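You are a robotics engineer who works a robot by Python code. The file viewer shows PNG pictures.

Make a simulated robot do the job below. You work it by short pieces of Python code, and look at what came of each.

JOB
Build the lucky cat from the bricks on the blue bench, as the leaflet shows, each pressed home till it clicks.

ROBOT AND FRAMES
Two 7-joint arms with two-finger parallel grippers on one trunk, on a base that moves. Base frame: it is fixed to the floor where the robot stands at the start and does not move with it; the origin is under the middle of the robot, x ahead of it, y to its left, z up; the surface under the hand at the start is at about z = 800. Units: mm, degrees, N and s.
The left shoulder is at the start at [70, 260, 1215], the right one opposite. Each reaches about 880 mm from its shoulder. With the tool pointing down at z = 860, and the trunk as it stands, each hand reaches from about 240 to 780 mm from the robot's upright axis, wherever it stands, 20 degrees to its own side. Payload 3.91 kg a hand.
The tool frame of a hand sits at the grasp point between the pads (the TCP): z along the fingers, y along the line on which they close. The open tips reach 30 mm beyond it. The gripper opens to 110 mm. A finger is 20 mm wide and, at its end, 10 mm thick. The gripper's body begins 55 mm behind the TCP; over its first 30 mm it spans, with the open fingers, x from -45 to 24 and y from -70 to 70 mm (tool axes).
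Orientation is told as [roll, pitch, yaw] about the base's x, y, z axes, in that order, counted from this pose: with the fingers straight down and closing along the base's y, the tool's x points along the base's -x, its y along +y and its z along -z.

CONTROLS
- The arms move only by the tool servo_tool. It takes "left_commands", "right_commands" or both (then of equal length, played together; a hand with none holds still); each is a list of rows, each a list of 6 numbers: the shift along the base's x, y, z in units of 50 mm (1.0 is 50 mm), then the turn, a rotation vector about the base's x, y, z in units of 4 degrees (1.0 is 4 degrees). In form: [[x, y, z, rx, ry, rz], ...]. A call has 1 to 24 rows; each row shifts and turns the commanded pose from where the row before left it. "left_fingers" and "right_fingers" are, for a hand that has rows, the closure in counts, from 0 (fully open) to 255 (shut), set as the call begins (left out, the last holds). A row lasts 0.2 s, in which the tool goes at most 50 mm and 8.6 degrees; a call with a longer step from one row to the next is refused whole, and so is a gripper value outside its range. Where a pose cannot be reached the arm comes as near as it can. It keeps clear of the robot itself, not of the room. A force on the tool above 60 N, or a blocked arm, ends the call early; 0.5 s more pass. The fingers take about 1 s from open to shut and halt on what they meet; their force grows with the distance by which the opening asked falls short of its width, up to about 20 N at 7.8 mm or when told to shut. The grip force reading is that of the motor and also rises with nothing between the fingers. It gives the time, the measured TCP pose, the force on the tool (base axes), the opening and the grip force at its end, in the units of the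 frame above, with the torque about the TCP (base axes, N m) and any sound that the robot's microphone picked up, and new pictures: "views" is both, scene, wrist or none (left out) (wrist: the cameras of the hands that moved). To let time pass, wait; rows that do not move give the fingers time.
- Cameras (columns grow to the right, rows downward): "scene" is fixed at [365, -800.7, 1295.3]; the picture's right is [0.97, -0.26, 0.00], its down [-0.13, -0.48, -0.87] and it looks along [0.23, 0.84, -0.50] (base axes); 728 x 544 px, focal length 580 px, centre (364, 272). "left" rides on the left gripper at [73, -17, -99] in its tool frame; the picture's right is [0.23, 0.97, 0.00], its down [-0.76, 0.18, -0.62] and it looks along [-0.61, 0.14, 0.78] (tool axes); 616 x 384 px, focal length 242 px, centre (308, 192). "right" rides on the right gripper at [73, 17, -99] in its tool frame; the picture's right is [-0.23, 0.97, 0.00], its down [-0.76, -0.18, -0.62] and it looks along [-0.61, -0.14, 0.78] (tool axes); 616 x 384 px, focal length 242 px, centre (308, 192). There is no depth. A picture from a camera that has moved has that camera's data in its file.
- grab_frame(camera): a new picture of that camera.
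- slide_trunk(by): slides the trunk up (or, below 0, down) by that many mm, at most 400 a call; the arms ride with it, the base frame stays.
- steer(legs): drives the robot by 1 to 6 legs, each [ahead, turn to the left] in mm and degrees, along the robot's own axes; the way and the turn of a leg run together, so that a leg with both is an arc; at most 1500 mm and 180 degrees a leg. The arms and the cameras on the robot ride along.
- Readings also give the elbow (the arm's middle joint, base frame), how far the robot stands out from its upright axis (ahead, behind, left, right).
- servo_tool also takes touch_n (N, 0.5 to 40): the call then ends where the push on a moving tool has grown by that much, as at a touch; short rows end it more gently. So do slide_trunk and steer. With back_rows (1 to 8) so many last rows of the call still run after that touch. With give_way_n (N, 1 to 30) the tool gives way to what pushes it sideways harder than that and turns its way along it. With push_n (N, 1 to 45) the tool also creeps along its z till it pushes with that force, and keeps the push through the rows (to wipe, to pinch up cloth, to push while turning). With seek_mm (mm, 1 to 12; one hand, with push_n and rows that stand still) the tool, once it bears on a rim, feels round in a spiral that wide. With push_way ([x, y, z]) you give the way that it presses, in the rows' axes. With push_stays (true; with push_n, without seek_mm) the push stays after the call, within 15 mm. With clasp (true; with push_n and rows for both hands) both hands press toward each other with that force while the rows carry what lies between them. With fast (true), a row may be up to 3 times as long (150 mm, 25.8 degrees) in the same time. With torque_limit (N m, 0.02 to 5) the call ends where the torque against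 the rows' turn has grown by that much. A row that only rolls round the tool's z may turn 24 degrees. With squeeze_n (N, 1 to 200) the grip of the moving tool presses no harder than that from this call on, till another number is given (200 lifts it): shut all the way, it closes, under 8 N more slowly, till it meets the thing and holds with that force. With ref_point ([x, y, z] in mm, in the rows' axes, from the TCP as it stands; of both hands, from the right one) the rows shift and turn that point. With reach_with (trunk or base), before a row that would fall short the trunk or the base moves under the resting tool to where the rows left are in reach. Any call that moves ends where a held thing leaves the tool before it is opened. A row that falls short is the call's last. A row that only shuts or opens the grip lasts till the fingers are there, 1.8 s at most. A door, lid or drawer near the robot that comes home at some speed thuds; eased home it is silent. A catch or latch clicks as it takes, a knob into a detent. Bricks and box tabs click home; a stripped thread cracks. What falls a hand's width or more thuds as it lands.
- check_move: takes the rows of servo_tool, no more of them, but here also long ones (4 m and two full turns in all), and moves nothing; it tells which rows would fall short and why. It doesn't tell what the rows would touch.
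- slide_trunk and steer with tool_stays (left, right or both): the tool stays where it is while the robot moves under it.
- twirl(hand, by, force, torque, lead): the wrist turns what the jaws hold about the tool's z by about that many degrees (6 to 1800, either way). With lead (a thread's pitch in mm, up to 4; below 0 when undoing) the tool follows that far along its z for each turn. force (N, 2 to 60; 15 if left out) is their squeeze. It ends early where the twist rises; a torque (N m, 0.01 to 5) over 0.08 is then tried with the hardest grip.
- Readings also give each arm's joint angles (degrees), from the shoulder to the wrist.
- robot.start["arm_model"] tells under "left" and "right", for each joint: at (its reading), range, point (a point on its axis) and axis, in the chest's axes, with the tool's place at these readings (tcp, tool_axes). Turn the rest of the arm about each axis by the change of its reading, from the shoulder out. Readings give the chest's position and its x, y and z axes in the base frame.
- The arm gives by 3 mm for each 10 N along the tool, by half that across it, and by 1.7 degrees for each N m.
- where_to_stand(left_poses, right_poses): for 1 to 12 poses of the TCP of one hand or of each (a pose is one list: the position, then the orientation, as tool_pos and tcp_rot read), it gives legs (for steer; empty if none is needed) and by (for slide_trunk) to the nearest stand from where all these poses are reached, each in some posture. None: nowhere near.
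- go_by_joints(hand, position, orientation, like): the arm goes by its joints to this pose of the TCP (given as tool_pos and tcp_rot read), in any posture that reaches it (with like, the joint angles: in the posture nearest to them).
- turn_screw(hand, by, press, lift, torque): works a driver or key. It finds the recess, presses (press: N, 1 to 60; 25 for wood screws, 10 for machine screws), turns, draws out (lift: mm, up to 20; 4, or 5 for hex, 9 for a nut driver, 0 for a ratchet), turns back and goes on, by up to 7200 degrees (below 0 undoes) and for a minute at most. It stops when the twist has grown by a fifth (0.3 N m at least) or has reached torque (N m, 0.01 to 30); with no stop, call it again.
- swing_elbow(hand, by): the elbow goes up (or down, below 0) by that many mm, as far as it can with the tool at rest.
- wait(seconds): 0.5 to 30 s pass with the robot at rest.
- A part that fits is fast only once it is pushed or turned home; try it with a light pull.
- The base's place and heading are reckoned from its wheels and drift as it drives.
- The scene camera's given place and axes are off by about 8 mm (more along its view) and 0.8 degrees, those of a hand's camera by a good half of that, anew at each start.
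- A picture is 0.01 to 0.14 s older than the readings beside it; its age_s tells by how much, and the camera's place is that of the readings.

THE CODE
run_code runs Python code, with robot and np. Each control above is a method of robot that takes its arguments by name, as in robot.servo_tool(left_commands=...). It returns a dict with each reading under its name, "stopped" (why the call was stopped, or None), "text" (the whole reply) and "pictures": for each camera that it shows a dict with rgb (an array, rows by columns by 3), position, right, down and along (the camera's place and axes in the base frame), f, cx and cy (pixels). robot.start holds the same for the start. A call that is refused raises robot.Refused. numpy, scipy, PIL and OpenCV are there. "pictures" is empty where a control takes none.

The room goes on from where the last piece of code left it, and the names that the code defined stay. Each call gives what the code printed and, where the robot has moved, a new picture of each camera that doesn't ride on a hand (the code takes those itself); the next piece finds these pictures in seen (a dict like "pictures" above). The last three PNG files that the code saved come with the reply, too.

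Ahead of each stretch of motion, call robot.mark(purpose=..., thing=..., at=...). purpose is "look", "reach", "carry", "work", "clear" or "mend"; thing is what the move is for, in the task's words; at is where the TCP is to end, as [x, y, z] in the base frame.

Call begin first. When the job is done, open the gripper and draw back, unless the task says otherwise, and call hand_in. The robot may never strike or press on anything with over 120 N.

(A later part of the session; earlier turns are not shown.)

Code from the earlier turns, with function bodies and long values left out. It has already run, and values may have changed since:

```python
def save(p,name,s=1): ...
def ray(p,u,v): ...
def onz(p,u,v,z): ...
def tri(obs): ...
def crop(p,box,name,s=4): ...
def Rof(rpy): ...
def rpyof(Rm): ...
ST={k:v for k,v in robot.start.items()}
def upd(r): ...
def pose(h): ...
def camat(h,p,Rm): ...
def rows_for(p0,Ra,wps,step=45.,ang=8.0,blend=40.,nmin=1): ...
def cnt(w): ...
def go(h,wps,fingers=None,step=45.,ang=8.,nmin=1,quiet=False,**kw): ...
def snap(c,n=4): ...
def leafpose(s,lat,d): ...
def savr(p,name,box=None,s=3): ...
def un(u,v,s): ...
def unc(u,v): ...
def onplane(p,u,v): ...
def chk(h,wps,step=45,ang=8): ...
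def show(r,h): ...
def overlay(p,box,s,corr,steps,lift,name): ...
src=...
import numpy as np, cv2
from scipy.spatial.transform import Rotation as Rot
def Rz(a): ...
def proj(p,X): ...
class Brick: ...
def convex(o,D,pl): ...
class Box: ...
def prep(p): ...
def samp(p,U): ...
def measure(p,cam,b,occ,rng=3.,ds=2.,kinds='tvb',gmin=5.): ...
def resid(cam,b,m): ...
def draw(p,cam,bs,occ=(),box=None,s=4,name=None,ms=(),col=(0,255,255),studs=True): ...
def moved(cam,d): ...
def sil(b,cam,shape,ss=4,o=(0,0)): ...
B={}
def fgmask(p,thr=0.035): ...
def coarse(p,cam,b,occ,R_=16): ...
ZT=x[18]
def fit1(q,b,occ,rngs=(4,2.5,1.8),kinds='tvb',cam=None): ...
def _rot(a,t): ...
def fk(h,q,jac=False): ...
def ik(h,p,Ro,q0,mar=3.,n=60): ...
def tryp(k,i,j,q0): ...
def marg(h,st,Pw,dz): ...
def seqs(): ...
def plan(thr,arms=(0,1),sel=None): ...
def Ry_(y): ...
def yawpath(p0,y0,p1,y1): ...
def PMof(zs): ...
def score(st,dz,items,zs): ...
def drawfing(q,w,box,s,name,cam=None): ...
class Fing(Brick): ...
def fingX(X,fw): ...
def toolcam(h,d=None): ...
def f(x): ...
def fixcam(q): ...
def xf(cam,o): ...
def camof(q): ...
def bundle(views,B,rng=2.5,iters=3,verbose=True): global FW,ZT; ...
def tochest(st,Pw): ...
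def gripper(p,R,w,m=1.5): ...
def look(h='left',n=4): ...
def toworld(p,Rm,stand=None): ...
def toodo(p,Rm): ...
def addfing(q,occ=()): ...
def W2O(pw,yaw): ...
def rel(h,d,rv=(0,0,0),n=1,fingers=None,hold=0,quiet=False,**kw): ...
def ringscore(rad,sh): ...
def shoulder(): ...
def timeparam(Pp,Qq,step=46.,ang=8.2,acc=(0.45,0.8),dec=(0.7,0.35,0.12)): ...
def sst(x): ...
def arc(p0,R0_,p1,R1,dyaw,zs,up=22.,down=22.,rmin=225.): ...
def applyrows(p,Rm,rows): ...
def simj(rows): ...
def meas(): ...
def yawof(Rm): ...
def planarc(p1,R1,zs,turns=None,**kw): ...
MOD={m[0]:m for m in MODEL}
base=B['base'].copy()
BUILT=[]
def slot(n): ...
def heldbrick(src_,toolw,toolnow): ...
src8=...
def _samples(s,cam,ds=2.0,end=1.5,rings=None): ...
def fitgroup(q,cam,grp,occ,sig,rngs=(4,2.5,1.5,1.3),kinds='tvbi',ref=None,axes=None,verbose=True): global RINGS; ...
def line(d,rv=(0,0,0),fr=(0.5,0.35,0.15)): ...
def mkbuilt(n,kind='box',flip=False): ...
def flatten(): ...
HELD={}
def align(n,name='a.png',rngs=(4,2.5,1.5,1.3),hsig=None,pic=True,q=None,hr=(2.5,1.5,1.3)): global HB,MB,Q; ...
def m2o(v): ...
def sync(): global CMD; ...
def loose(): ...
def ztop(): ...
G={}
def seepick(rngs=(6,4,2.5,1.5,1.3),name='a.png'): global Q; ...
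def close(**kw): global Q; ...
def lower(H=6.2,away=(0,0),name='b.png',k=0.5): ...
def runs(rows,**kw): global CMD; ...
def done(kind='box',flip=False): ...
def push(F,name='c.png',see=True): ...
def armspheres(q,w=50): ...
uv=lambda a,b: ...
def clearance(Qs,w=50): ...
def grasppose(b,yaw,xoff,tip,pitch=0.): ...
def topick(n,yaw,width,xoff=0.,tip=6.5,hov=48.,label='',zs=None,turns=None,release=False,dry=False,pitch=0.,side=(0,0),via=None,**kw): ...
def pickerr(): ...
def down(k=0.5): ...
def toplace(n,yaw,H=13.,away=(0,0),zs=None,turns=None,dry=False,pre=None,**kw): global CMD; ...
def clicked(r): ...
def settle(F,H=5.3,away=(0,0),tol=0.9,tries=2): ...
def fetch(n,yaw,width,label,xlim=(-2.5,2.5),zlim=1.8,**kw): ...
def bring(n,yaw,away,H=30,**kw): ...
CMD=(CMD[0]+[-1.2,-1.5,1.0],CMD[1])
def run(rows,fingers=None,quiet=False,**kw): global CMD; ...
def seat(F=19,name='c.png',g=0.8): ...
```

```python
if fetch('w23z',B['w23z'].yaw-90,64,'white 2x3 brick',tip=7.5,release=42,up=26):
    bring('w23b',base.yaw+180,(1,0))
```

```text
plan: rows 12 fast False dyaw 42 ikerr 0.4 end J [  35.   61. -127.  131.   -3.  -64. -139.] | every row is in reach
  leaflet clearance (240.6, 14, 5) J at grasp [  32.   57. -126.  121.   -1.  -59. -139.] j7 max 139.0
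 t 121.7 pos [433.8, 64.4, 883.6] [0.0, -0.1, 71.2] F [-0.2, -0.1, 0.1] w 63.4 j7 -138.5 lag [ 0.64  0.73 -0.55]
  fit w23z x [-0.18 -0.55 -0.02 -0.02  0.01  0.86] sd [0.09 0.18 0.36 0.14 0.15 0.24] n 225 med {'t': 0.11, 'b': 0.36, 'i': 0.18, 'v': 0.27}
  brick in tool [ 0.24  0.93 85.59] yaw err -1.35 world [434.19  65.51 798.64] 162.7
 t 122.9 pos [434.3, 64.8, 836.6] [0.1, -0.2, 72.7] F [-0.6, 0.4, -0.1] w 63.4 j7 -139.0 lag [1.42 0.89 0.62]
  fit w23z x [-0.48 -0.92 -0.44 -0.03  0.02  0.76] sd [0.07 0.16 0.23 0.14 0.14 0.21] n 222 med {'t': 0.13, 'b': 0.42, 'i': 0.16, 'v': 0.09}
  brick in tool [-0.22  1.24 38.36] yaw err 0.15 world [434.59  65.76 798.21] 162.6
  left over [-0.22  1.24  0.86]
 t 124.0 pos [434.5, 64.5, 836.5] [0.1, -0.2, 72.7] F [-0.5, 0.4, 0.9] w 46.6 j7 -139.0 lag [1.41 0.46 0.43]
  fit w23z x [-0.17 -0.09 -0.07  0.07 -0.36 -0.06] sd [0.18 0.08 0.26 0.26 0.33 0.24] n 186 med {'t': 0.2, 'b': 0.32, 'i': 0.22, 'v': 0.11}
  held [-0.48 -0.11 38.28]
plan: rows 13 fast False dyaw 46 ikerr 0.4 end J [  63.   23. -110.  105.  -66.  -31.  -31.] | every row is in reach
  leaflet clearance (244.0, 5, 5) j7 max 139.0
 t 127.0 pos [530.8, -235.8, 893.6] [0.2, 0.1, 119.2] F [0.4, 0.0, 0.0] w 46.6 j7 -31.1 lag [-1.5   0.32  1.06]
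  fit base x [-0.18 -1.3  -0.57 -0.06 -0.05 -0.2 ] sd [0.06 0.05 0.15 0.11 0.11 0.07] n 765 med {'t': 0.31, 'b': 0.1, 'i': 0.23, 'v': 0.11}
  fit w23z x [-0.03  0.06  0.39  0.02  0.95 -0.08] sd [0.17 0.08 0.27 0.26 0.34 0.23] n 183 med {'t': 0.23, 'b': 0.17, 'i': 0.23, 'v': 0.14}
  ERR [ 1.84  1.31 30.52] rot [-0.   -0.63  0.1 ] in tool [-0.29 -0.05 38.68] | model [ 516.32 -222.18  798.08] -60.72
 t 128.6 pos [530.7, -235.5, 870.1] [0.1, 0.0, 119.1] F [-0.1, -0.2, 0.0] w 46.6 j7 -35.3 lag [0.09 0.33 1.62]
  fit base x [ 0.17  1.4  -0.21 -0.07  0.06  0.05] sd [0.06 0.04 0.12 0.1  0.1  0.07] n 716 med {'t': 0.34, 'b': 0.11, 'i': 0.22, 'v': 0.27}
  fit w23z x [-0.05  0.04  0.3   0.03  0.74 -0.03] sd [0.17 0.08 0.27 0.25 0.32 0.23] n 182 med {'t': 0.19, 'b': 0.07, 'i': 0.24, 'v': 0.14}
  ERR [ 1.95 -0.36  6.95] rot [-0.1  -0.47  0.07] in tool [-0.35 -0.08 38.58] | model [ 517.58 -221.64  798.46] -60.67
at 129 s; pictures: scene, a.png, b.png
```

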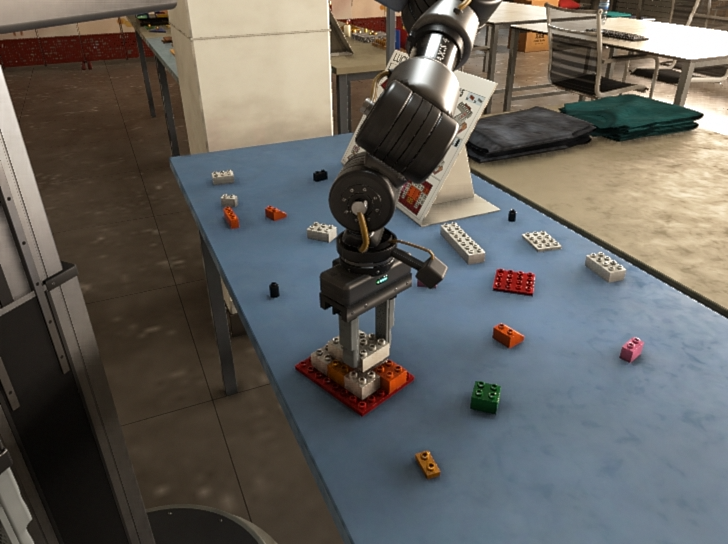

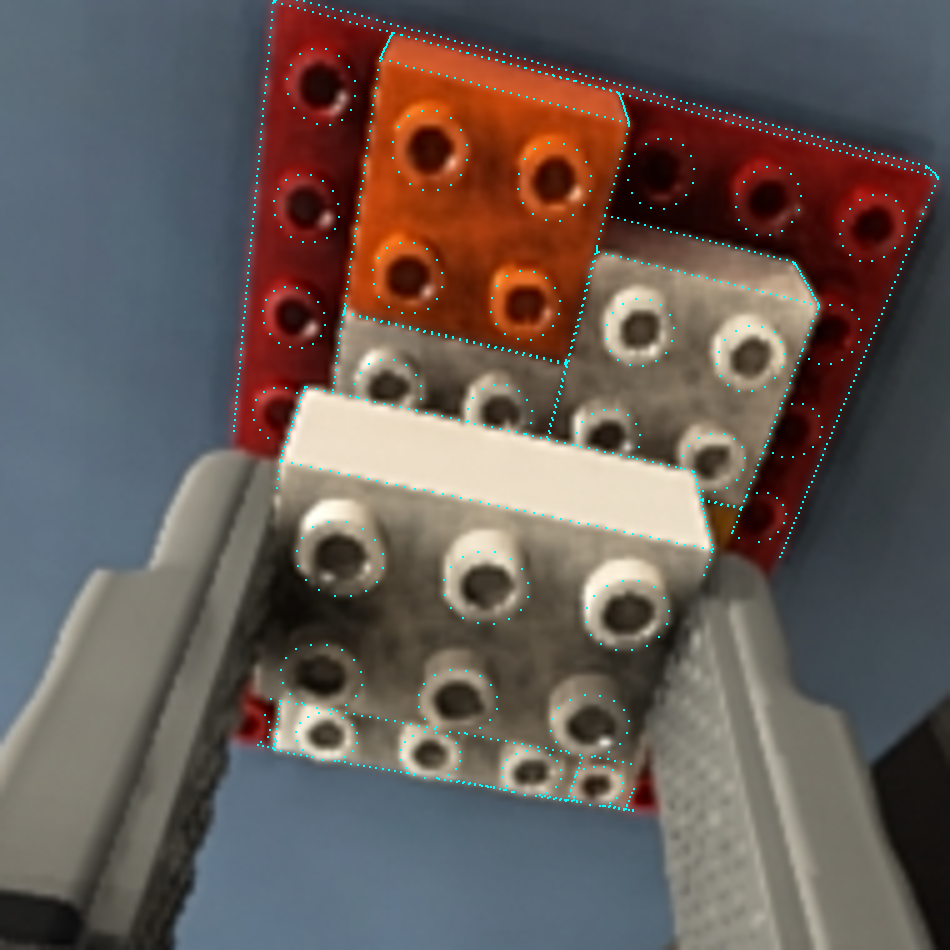

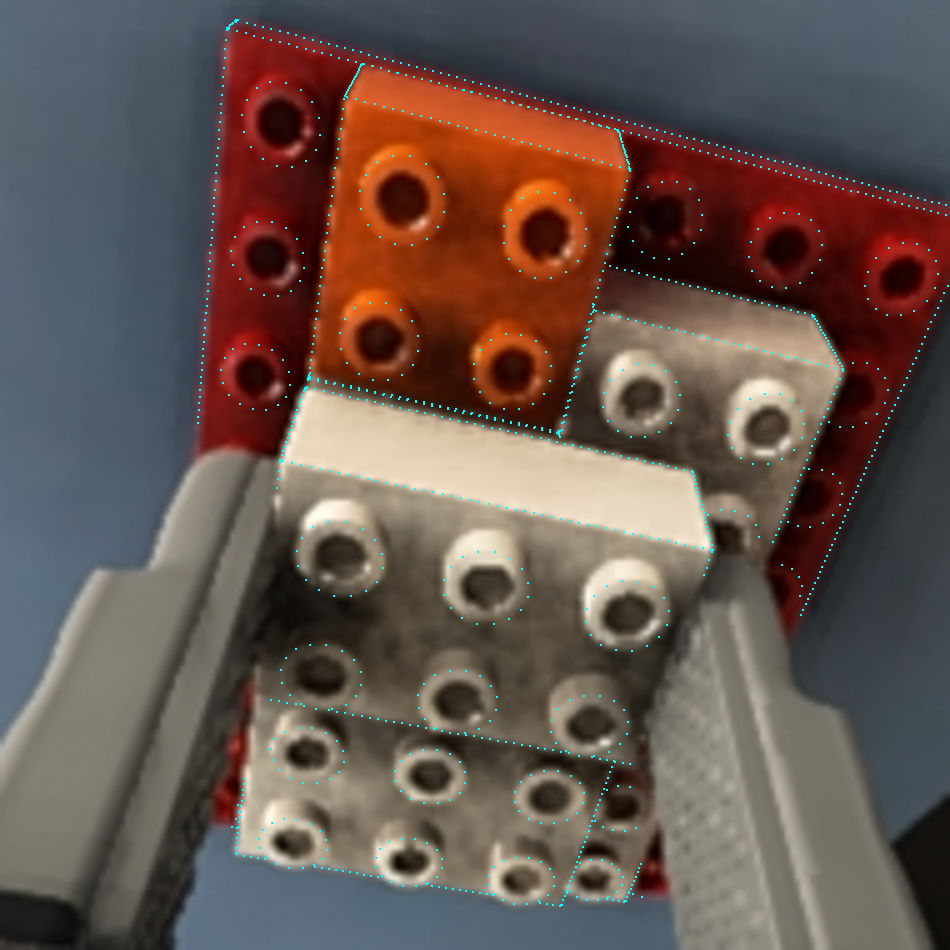

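```python
r=seat(20,g=1.05)
```

```text
t 131.3 pos [531.3, -234.9, 862.0] [0.1, 0.1, 119.1] F [0.1, -0.6, 0.2] w 46.6 j7 -36.6 lag [ 1.34 -1.09 11.73]
   >> heard: click
   >> stopped in row 11 (left hand): the force on the tool changed by as much as was asked; the commanded pose now lies on the row's line, as far along as t
  fit base x [ 1.06 -0.43 -0.49 -0.09  0.   -0.14] sd [0.05 0.04 0.11 0.1  0.1  0.06] n 751 med {'t': 0.35, 'b': 0.11, 'i': 0.2, 'v': 0.13}
  fit w23z x [-0.04  0.01 -0.45  0.09  1.87 -0.02] sd [0.19 0.08 0.31 0.31 0.46 0.24] n 163 med {'t': 0.19, 'b': 0.42, 'i': 0.29, 'v': 0.11}
  ERR [ 0.2   0.05 -0.52] rot [ 0.11 -1.67  0.02] in tool [-0.09 -0.12 37.84] | model [ 517.7  -222.76  798.18] -60.81
at 131 s; pictures: scene, c.png
```

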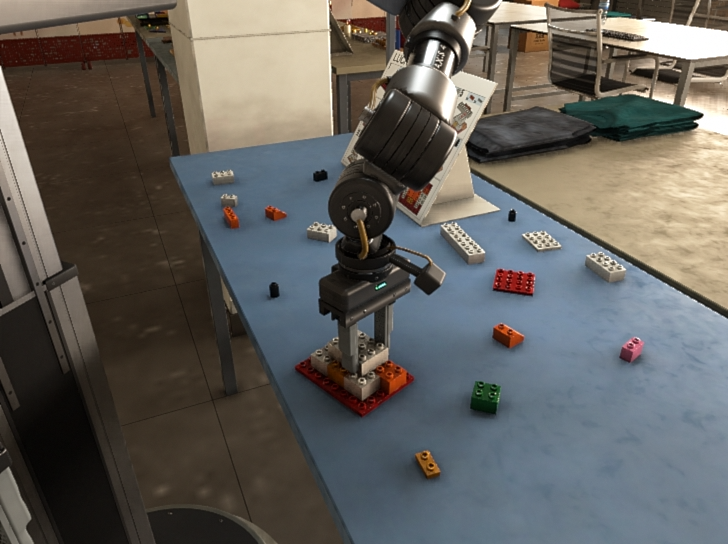

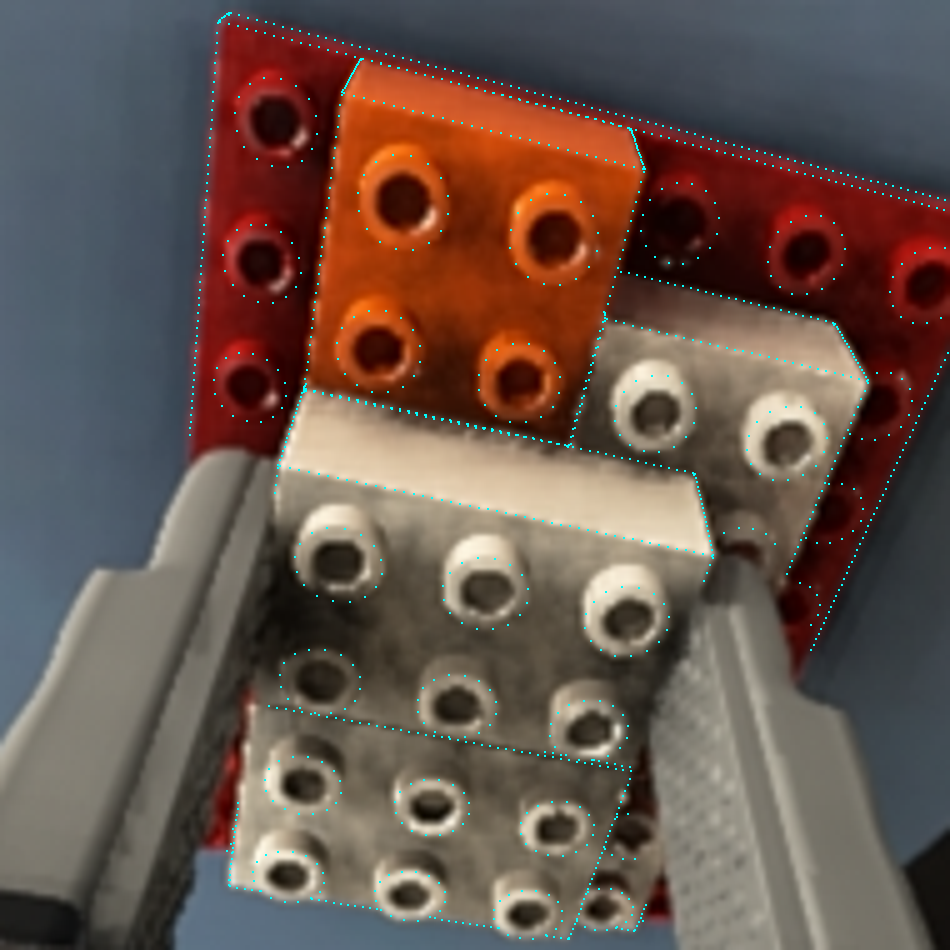

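```python
done()
if fetch('w28',B['w28'].yaw,48,'white 2x8 brick',tip=7.5,release=58,up=26,xlim=(-2,2)):
    if toplace('w28',base.yaw+180,H=12): lower(H=6.0)
```

```text
plan: rows 13 fast False dyaw -29 ikerr 0.3 end J [  66.   67. -118.   82.  -40.   -3. -123.] | every row is in reach
  leaflet clearance (65.5, 15, 23) J at grasp [  59.   61. -118.   74.  -33.   -1. -124.] j7 max 124.0
 t 135.3 pos [801.3, 69.3, 883.1] [0.4, 0.1, 90.1] F [-1.3, -0.6, -0.4] w 47.5 j7 -123.7 lag [ 0.42 -1.   -1.05]
  fit w28 x [ 0.74  0.76 -0.17 -0.03  0.03  0.21] sd [0.08 0.06 0.18 0.13 0.11 0.05] n 532 med {'t': 0.15, 'b': 0.13, 'i': 0.23, 'v': 0.09}
  brick in tool [-2.43  1.6  84.29] yaw err -0.15 world [800.69  73.55 798.48] 90.4
 t 136.5 pos [800.3, 72.9, 836.6] [0.4, 0.1, 90.1] F [0.0, -0.3, 0.3] w 47.5 j7 -124.4 lag [ 0.69  0.96 -0.61]
  fit w28 x [-0.52  0.23  0.61 -0.04 -0.15 -0.01] sd [0.08 0.06 0.16 0.15 0.13 0.05] n 334 med {'t': 0.11, 'b': 0.56, 'i': 0.49, 'v': 0.67}
  brick in tool [ 2.    0.22 36.97] yaw err -0.12 world [801.23  72.29 799.26] 90.2
  left over [ 2.    0.22 -0.53]
 t 137.5 pos [799.8, 71.2, 837.0] [0.4, 0.1, 90.1] F [-0.1, -0.2, 0.2] w 30.6 j7 -124.4 lag [ 0.09 -0.88 -0.12]
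  fit w28 x [-0.16 -0.32  0.48  0.09 -0.66 -0.  ] sd [0.08 0.06 0.15 0.27 0.21 0.06] n 285 med {'t': 0.11, 'b': 0.94, 'i': 0.42, 'v': 0.8}
  held [ 1.7  -0.34 37.47]
plan: rows 13 fast False dyaw 29 ikerr 0.2 end J [  61.   23. -109.  108.  -68.  -34.  -29.] | every row is in reach
  leaflet clearance (66.0, 0, 19) j7 max 124.0
 t 140.5 pos [513.4, -223.8, 891.9] [0.2, -0.2, 118.8] F [0.3, -0.4, -0.2] w 30.5 j7 -27.8 lag [-1.79 -0.62 -1.02]
  fit base x [-0.62 -0.48 -0.21 -0.18 -0.04  0.19] sd [0.08 0.06 0.17 0.1  0.11 0.07] n 641 med {'t': 0.34, 'b': 0.17, 'i': 0.18, 'v': 0.43}
  fit w28 x [-0.15 -0.08  1.24  0.06 -0.32  0.18] sd [0.09 0.07 0.16 0.27 0.24 0.07] n 304 med {'t': 0.25, 'b': 0.56, 'i': 0.35, 'v': 0.77}
  ERR [ 0.4  -0.72 10.01] rot [ 0.5   1.21 -0.73] in tool [ 1.48 -0.43 38.71] | model [ 516.88 -222.55  798.44] -60.62
 t 141.6 pos [514.5, -221.5, 888.9] [0.1, 0.0, 119.7] F [0.5, -1.1, -0.2] w 30.5 j7 -27.8 lag [-0.49  1.29  0.14]
  fit base x [-0.82  1.03  0.21 -0.12 -0.06  0.07] sd [0.08 0.06 0.17 0.09 0.11 0.07] n 648 med {'t': 0.27, 'b': 0.22, 'i': 0.23, 'v': 0.35}
  fit w28 x [-0.18 -0.1   1.29  0.07 -0.37  0.19] sd [0.09 0.06 0.16 0.27 0.23 0.07] n 302 med {'t': 0.23, 'b': 0.42, 'i': 0.34, 'v': 0.26}
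  ERR [0.34 0.38 6.01] rot [0.52 1.25 0.18] in tool [ 1.44 -0.45 38.77] | model [ 517.32 -221.42  798.86] -60.55
at 142 s; pictures: scene, a.png, b.png
```

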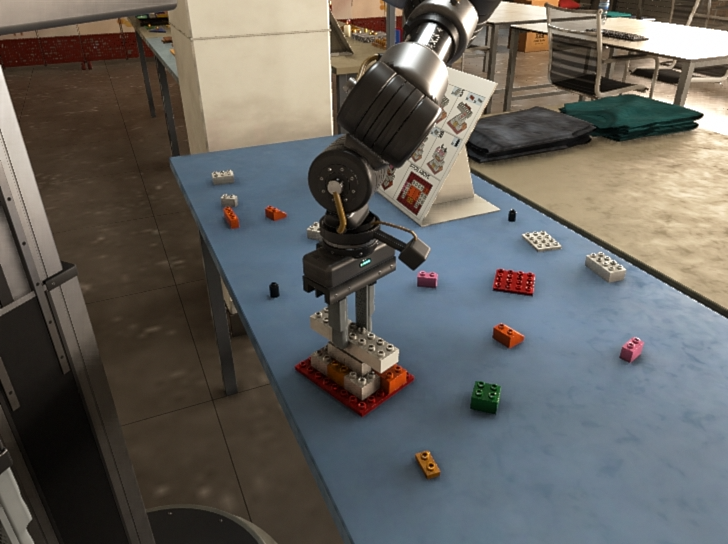

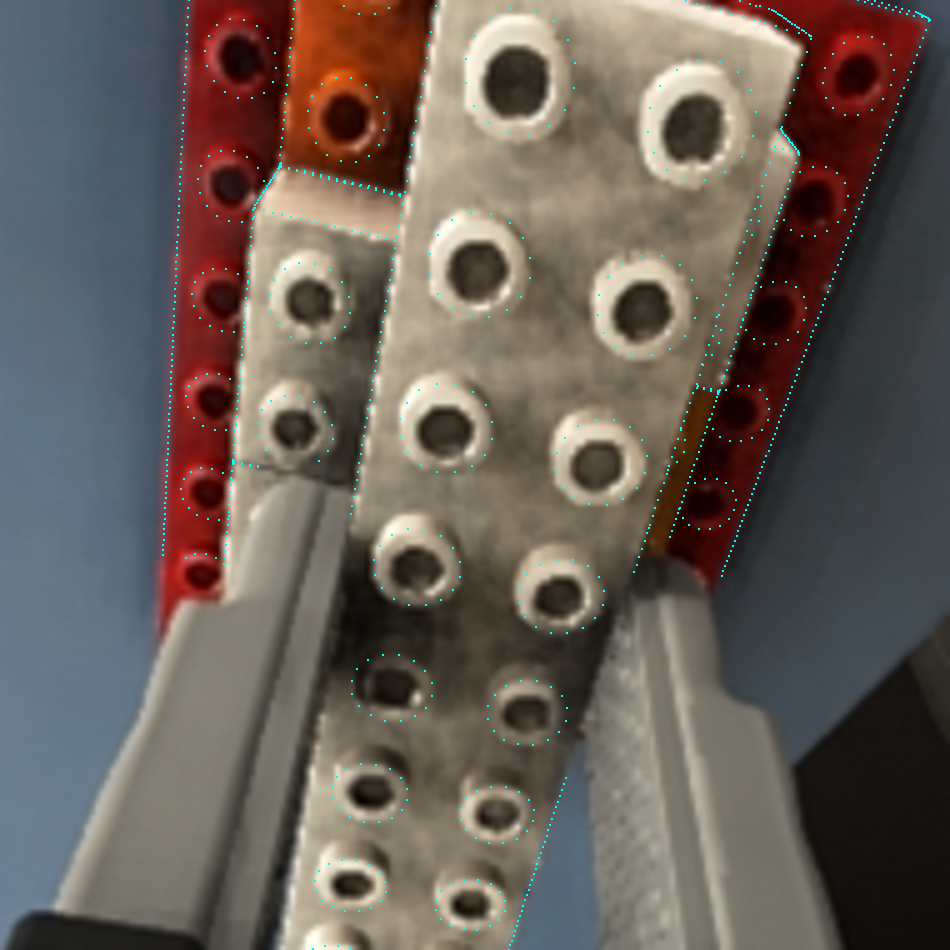

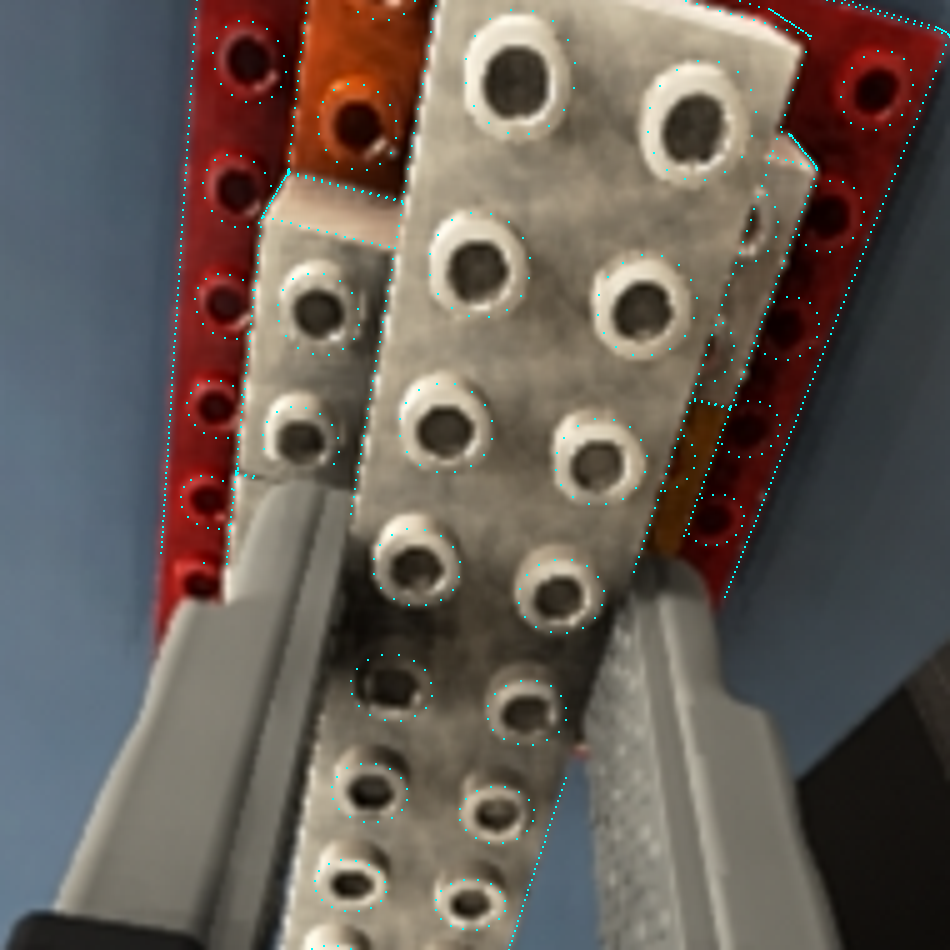

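```python
cam=camof(Q);pt,Rt=toworld(*Q['tool'])
for kinds in('tvbi','i'):
  for dx in(0,-1.5):
    h=HB.copy();h.c=h.c+Rt@[dx,0.3,0]
    x,ms=fitgroup(Q,cam,[h],Q['occ'],[3,2,3,1,2,1],(3,2,1.5,1.5,1.3) if kinds!='i' else (1.6,1.6,1.5,1.3),kinds,axes=Rt,ref=pt+Rt@[0,0,25])
    g=MB[0];print(kinds,'in tool',Rt.T@(h.c-pt),'err',g.R.T@(h.c-g.c)-slot('w28'),np.degrees(Rot.from_matrix(g.R.T@h.R@Rz(180)).as_rotvec()))
draw(Q,cam,[h],Q['occ'],box=(230,0,400,240),s=6,name='a.png',ms=ms)
```

```text
fit w28 x [-0.08 -0.31  0.25  0.41 -0.42 -0.01] sd [0.08 0.08 0.16 0.5  0.23 0.08] n 298 med {'t': 0.18, 'b': 0.22, 'i': 0.34, 'v': 0.27}
tvbi in tool [ 1.26 -0.56 39.03] err [0.16 0.5  5.75] [0.92 1.68 0.19]
  fit w28 x [ 0.25 -0.06  1.56 -0.66 -0.36 -0.18] sd [0.07 0.07 0.14 0.42 0.16 0.07] n 341 med {'t': 0.19, 'b': 0.11, 'i': 0.22, 'v': 0.13}
tvbi in tool [ 0.11 -0.05 40.33] err [-0.99 -0.02  4.45] [-0.15  1.61  0.35]
  fit w28 x [-1.23 -0.15  1.52 -0.19 -0.49 -0.17] sd [0.18 0.13 0.27 0.6  0.29 0.1 ] n 180 med {'i': 0.19}
i in tool [ 0.09 -0.26 40.31] err [-1.01  0.19  4.47] [0.32 1.75 0.35]
  fit w28 x [ 0.95 -0.53 -1.39 -0.13  0.47  0.12] sd [0.25 0.16 0.41 0.74 0.43 0.13] n 151 med {'i': 0.46}
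i in tool [ 1.   -0.65 37.38] err [-0.1   0.58  7.4 ] [0.39 0.78 0.06]
at 142 s; pictures: a.png
```

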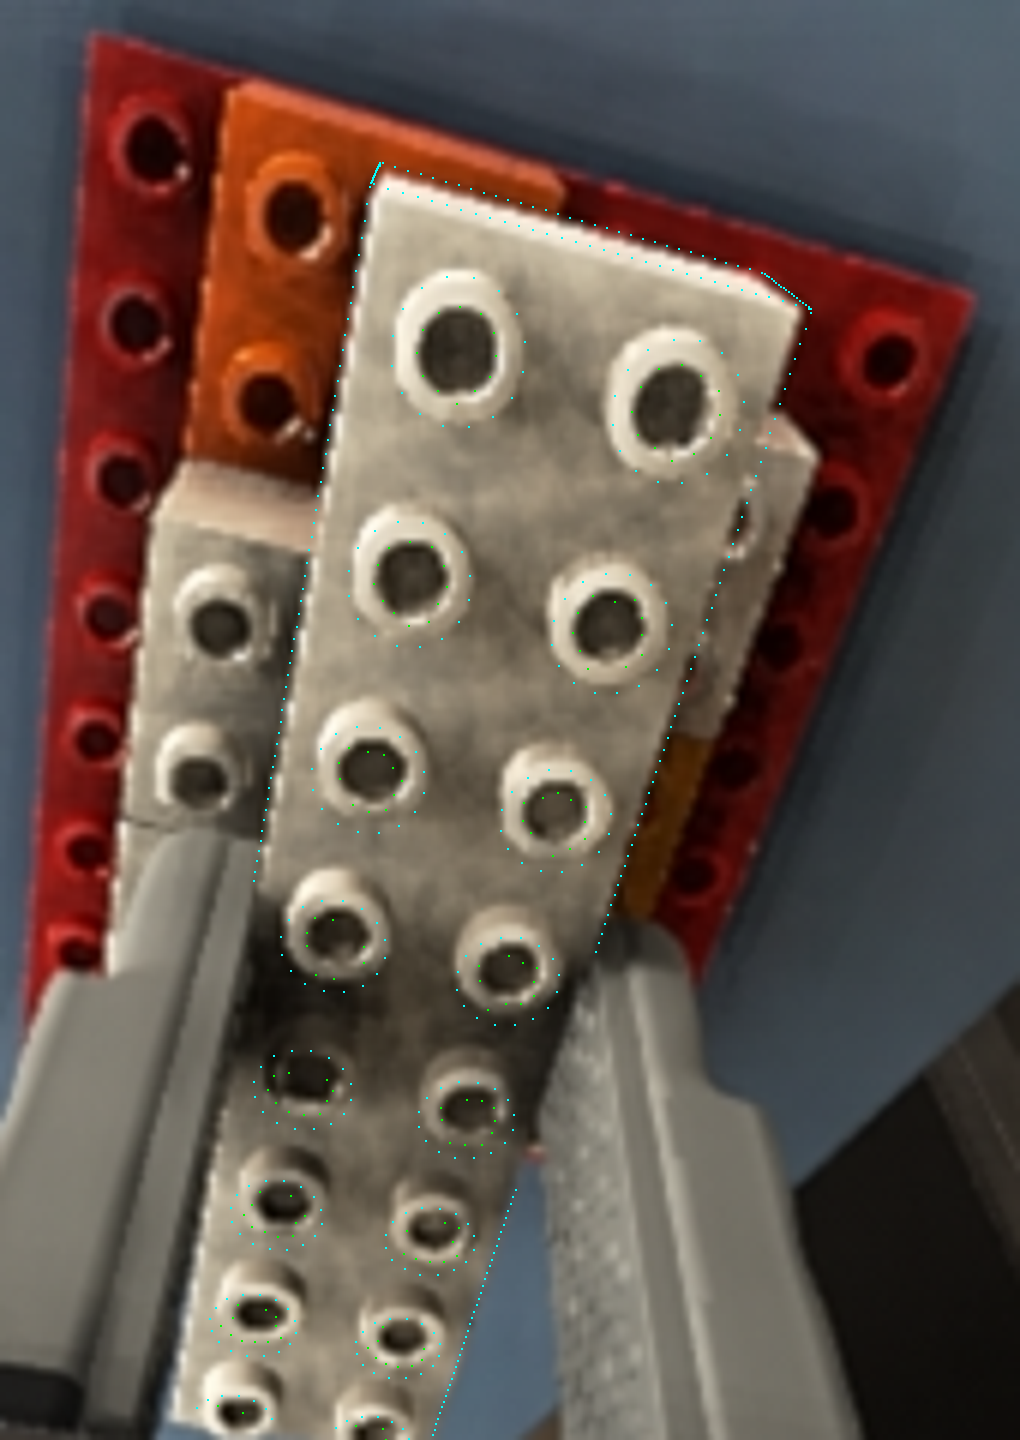

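```python
m_src=src[src.index('def measure'):src.index('def resid')]
m_src=m_src.replace("s=s[2:-2]\n","s=s[2:-2]\n    Lm=V.mean(2);sg=np.sign(Lm[:,4:]-Lm[:,:-4]);isr=K=='i'\n    if isr.any():\n        o_=np.cross(T,[0,0,1.]);dn=((proj(cam,Wd+o_@b.R.T*0.1)-U)*n).sum(1);g=np.where(isr[:,None]&(sg*np.sign(dn)[:,None]<0),0,g)\n")
exec(m_src)
s8=src8[src8.index('def fitgroup'):].replace("RINGS=rg<=1.6","RINGS=rg<=3.1")
exec(s8)
for dx,dz in((0,0),(-1.5,0),(1,-2),(0,2)):
    h=HB.copy();h.c=h.c+Rt@[dx,0.3,dz]
    x,ms=fitgroup(Q,cam,[h],Q['occ'],[3,2,3,1,2,1],(3,3,2,1.5,1.3),axes=Rt,ref=pt+Rt@[0,0,25])
    g=MB[0];print('in tool',Rt.T@(h.c-pt),'err',g.R.T@(h.c-g.c)-slot('w28'),np.degrees(Rot.from_matrix(g.R.T@h.R@Rz(180)).as_rotvec()))
grp=[b.copy() for b in MB];fitgroup(Q,cam,grp,Q['occ']+[h],[3,3,3,2,2,2],(3,2,1.5,1.3),ref=base.W(slot('w28')))
g=grp[0];print('err',g.R.T@(h.c-g.c)-slot('w28'),np.degrees(Rot.from_matrix(g.R.T@h.R@Rz(180)).as_rotvec()))
draw(Q,cam,grp+[h],Q['occ'],box=(230,0,400,240),s=6,name='a.png',ms=ms)
```

```text
fit w28 x [-1.25 -0.05  1.55 -0.64 -0.36 -0.18] sd [0.07 0.07 0.14 0.42 0.16 0.07] n 341 med {'t': 0.19, 'b': 0.11, 'i': 0.22, 'v': 0.14}
in tool [ 0.11 -0.06 40.33] err [-0.99 -0.02  4.45] [-0.13  1.61  0.35]
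  fit w28 x [ 0.25 -0.06  1.56 -0.65 -0.36 -0.19] sd [0.07 0.07 0.14 0.42 0.16 0.07] n 341 med {'t': 0.19, 'b': 0.11, 'i': 0.22, 'v': 0.14}
in tool [ 0.11 -0.05 40.33] err [-0.99 -0.02  4.45] [-0.13  1.61  0.35]
  fit w28 x [-2.25 -0.03  3.53 -0.64 -0.36 -0.18] sd [0.07 0.08 0.14 0.42 0.16 0.07] n 341 med {'t': 0.19, 'b': 0.1, 'i': 0.22, 'v': 0.14}
in tool [ 0.11 -0.06 40.32] err [-0.99 -0.02  4.46] [-0.13  1.61  0.35]
  fit w28 x [-1.24 -0.08 -0.44 -0.65 -0.36 -0.19] sd [0.07 0.06 0.14 0.42 0.16 0.07] n 341 med {'t': 0.2, 'b': 0.11, 'i': 0.22, 'v': 0.14}
in tool [ 0.11 -0.05 40.34] err [-0.99 -0.02  4.44] [-0.14  1.61  0.35]
  fit base x [-0.17  0.07 -0.36 -0.28 -0.25  0.07] sd [0.1  0.07 0.19 0.12 0.17 0.06] n 656 med {'t': 0.25, 'b': 0.34, 'i': 0.3, 'v': 0.32}
err [-0.8  -0.11  4.81] [0.15 1.86 0.28]
at 142 s; pictures: a.png
```

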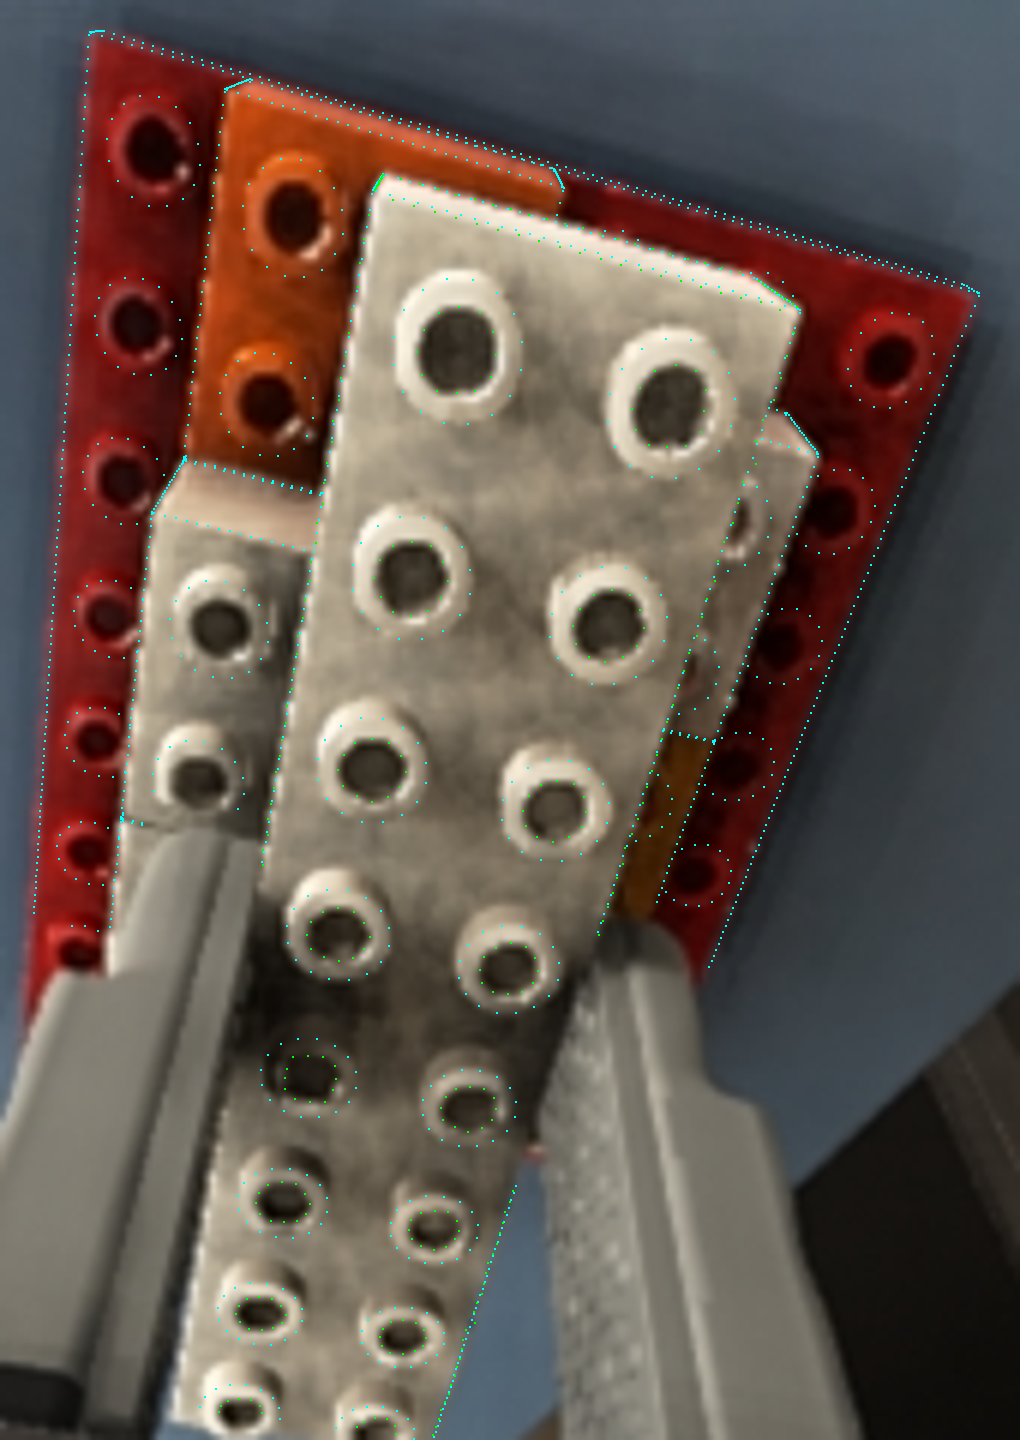

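```python
HELD['b'].c=Rt.T@(h.c-pt);HELD['b'].R=Rt.T@h.R
G['e']=(np.array([-0.9,-0.05,4.6]),np.array([0,1.6,0.3]))
r=seat(17,g=0.9)
```

```text
t 143.7 pos [516.3, -223.7, 885.3] [0.3, 0.1, 119.3] F [0.5, 0.5, -0.1] w 30.5 j7 -29.1 lag [ 0.95 -0.42 11.52]
   >> stopped in row 8 (left hand): the force on the tool changed by as much as was asked; the commanded pose now lies on the row's line, as far along as th
  fit base x [ 0.97  0.17 -0.18 -0.16 -0.08  0.02] sd [0.08 0.06 0.17 0.1  0.11 0.07] n 644 med {'t': 0.35, 'b': 0.15, 'i': 0.16, 'v': 0.24}
  fit w28 x [ 0.01  0.01 -0.03 -0.09 -0.   -0.  ] sd [0.07 0.06 0.14 0.3  0.15 0.07] n 339 med {'t': 0.2, 'b': 0.1, 'i': 0.2, 'v': 0.16}
  ERR [-0.14 -0.03  1.5 ] rot [-0.29  1.6  -0.11] in tool [ 0.12 -0.02 40.3 ] | model [ 517.86 -222.3   798.47] -60.53
at 144 s; pictures: scene, c.png
```

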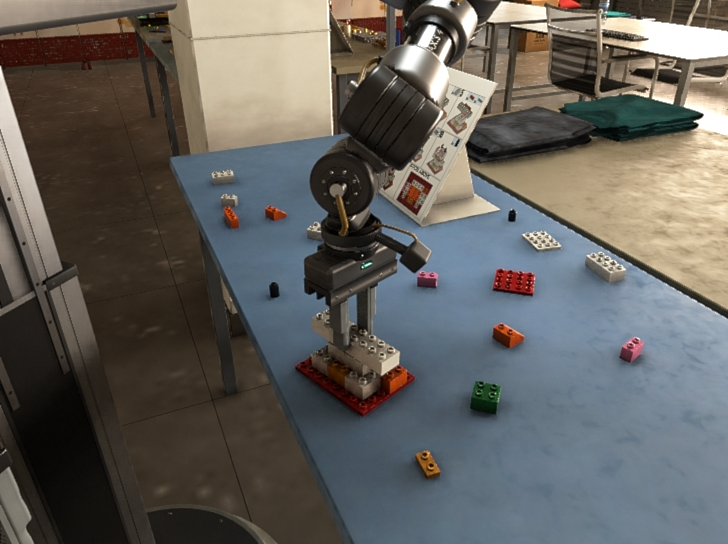

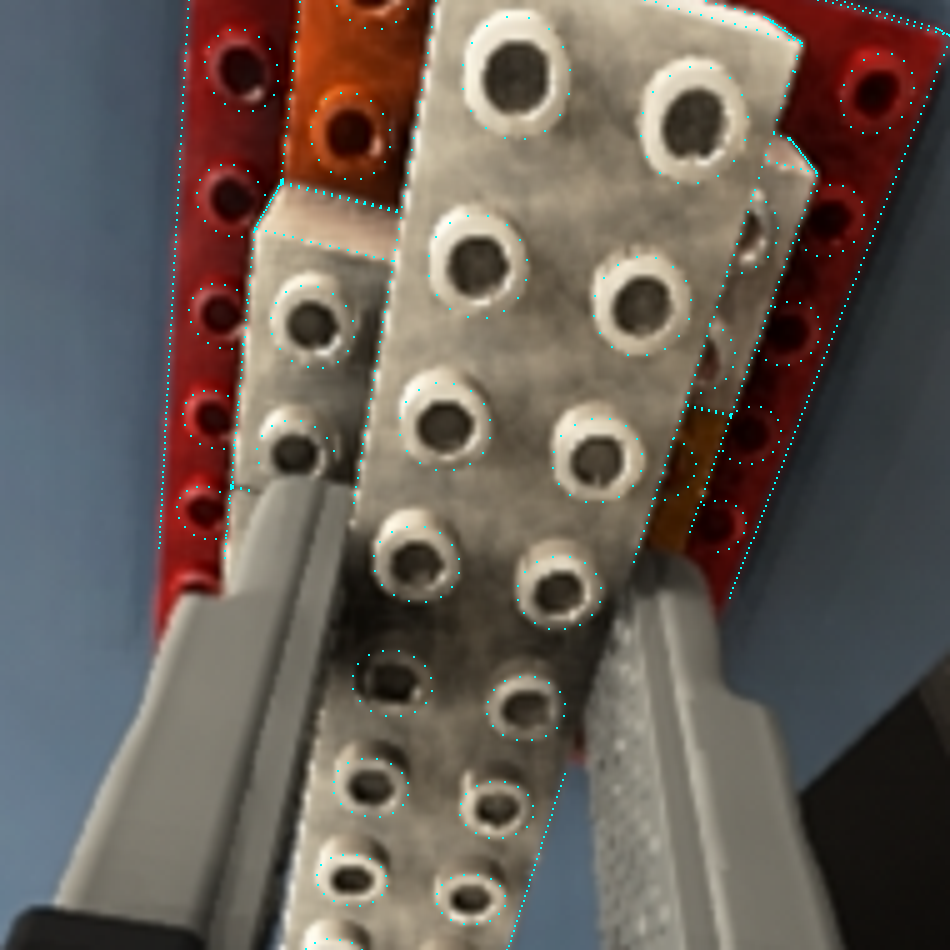

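```python
PICS=[]
def gapof(n,name='a.png',kind='box',flip=False,z0=1.,sig=(.3,.3,2,1.5,1.5,.3),others=None):
    """look and measure how brick n sits on the model"""
    global Q
    Q=q=look();PICS.append(q);q['occ']=gripper(*toworld(*q['tool']),q['w']);cam=camof(q)
    grp=[b.copy() for b in [base]+BUILT if b.name!=n];wb=mkbuilt(n,kind,flip);wb.c[2]+=z0
    fitgroup(q,cam,grp,q['occ']+[wb],[10,10,.7,.15,.15,3],(4,3,2,1.5,1.3),ref=base.W(slot(n)));g=grp[0]
    wb.c=g.W(slot(n)+[0,0,z0]);wb.R=g.R@Rz(180 if flip else 0)
    fitgroup(q,cam,[wb],q['occ']+grp,sig,(3,2,1.5,1.3),axes=g.R)
    e_=g.R.T@(wb.c-g.c)-slot(n);er=np.degrees(Rot.from_matrix(g.R.T@wb.R@Rz(180 if flip else 0)).as_rotvec());print('  sits',n,e_,er)
    base.c=g.c.copy();base.R=g.R.copy();base.c[2]=ZT;base.R=Rz(base.yaw)
    for i,b in enumerate(BUILT):
        k=np.round((b.yaw-base.yaw)/180)%2;BUILT[i]=mkbuilt(b.name,b.kind,bool(k))
    u=proj(cam,wb.c+[0,0,8]).round().astype(int);draw(q,cam,grp+[wb],q['occ'],box=(u[0]-95,max(0,u[1]-115),u[0]+95,u[1]+85),s=5,name=name)
    pt,Rt=toworld(*q['tool']);G['mt']=(g,pt,Rt);return e_,er
def overtop(openw,clear=4.5):
    h=HELD['b'];lift=h.h+4.2-(HELD['b'].c[2]-30)+clear
    run([[0]*6]+line([0,0,lift],fr=(.6,.4)),fingers=cnt(openw))
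def toppress(n,F=40,gap=6,spot=(0,0),lift=0):
    g,pt,Rt=G['mt'];tipc=g.R.T@(pt+Rt[:,2]*30-g.c);s_=slot(n)+[spot[0],spot[1],MOD[n][6]*6.4+4.2];d=s_-tipc;print('  to spot',d)
    robot.mark(purpose='work',thing=G['label'],at=[float(x) for x in CMD[0]+m2o(d)])
    rows=[[0]*6] if abs(ST['left_gripper_width']-gap)>3 else []
    if lift: rows+=line([0,0,lift],fr=(1,));d[2]-=lift
    if np.hypot(d[0],d[1])>1.0: rows+=line(m2o([d[0],d[1],0]),fr=(1,))
    k=int(np.ceil((-d[2]+F*.36+4)/2.5));rows+=line([0,0,-2.5*k],fr=[1/k]*k)
    r=runs(rows,fingers=cnt(gap),touch_n=F);print('CLICK' if clicked(r) else 'no click');return r
overtop(39);e_,er=gapof('w28',z0=1.8)
if np.abs(e_[:2]).max()<0.8 and e_[2]<3.5: r=toppress('w28')
```

```text
t 145.0 pos [515.5, -225.0, 904.5] [0.3, 0.1, 119.3] F [-1.1, 1.1, -0.2] w 38.5 j7 -25.5 lag [ 0.15 -1.72  1.64]
  fit base x [-0.59  0.7  -0.2  -0.1  -0.1   0.08] sd [0.08 0.07 0.18 0.1  0.11 0.07] n 709 med {'t': 0.35, 'b': 0.2, 'i': 0.27, 'v': 0.25}
  fit w28 x [-0.05 -0.03 -0.21 -0.52  1.75 -0.22] sd [0.09 0.14 0.16 0.42 0.15 0.05] n 436 med {'t': 0.16, 'b': 0.07, 'i': 0.21, 'v': 0.16}
  sits w28 [-0.05 -0.03  1.59] [-0.52  1.75 -0.22]
  to spot [-1.16  1.05 -6.94]
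 t 148.1 pos [515.7, -223.5, 898.1] [0.2, 0.1, 119.3] F [1.0, 0.2, 3.1] w 5.3 j7 -26.5 lag [-0.02 -1.49 22.49]
   >> heard: click
   >> stopped in row 11 (left hand): the force on the tool changed by as much as was asked; the commanded pose now lies on the row's line, as far along as t
CLICK
at 148 s; pictures: scene, a.png
```

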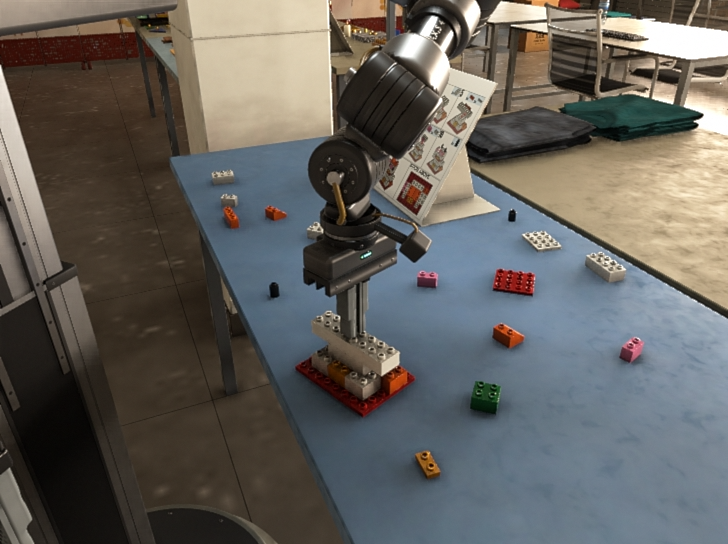

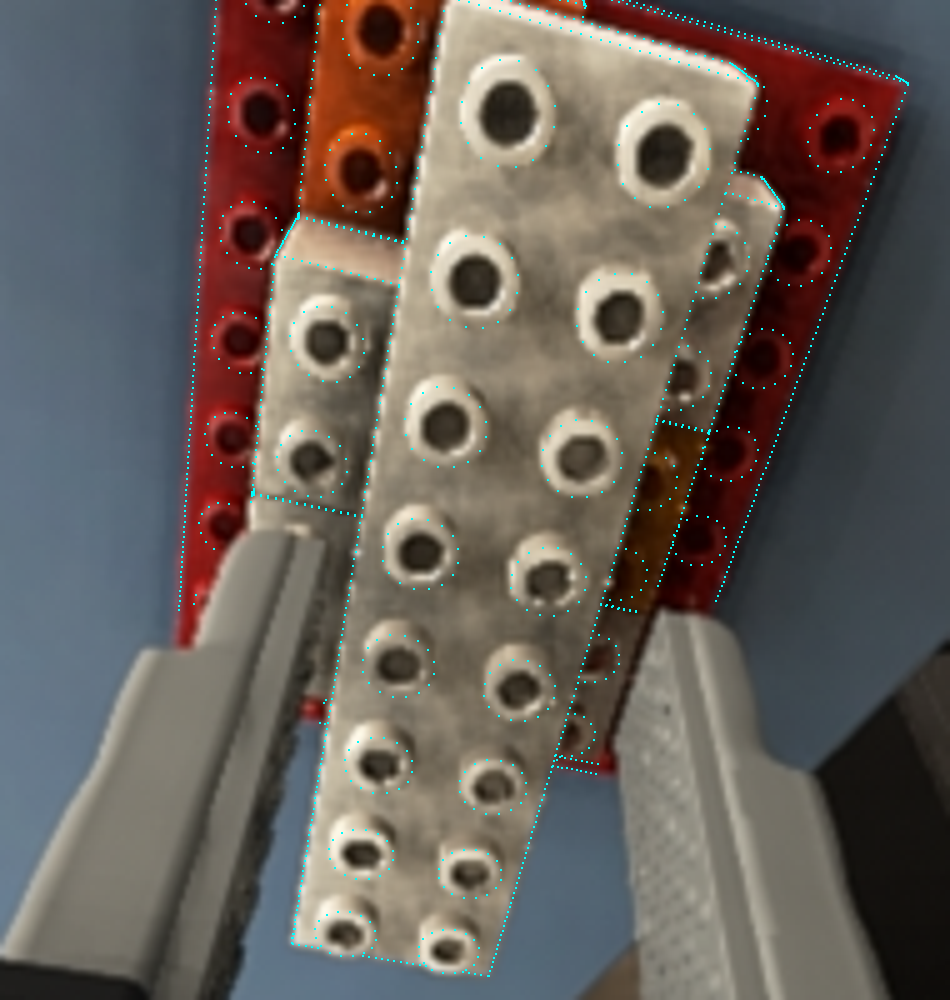

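```python
e_,er=gapof('w28',z0=0.3);done()
b=B['o14'];print(b.c,b.yaw)
for yaw in(b.yaw-90,b.yaw+90):
    print(yaw);topick('o14',yaw,80,xoff=3.5,dry=True,up=12)
```

```text
fit base x [ 1.76 -0.78 -0.3  -0.22 -0.13 -0.18] sd [0.07 0.05 0.15 0.09 0.1  0.06] n 822 med {'t': 0.38, 'b': 0.23, 'i': 0.19, 'v': 0.21}
  fit w28 x [-0.03 -0.11 -0.2   0.03 -0.12 -0.12] sd [0.1  0.18 0.36 0.49 0.29 0.11] n 228 med {'t': 0.16, 'b': 0.07, 'i': 0.21, 'v': 0.09}
  sits w28 [-0.03 -0.11  0.1 ] [ 0.03 -0.12 -0.12]
[399.32 308.37 798.65] 99.460971827427
9.460971827427002
plan: rows 24 fast True dyaw 250 ikerr 0.3 end J [   9.   74. -141.  110.   48.  -30.  127.] | every row is in reach
  leaflet clearance (115.6, 12, 37) J at grasp [   8.   68. -140.  101.   44.  -30.  135.] j7 max 135.0
189.460971827427
plan: rows 20 fast False dyaw 70 ikerr 0.1 end J [  10.   72. -145.  110.   51.  -31.  -53.] | every row is in reach
  leaflet clearance (126.8, 9, 41) J at grasp [   9.   66. -144.  101.   47.  -31.  -45.] j7 max 60.0
at 148 s; pictures: scene, a.png
```

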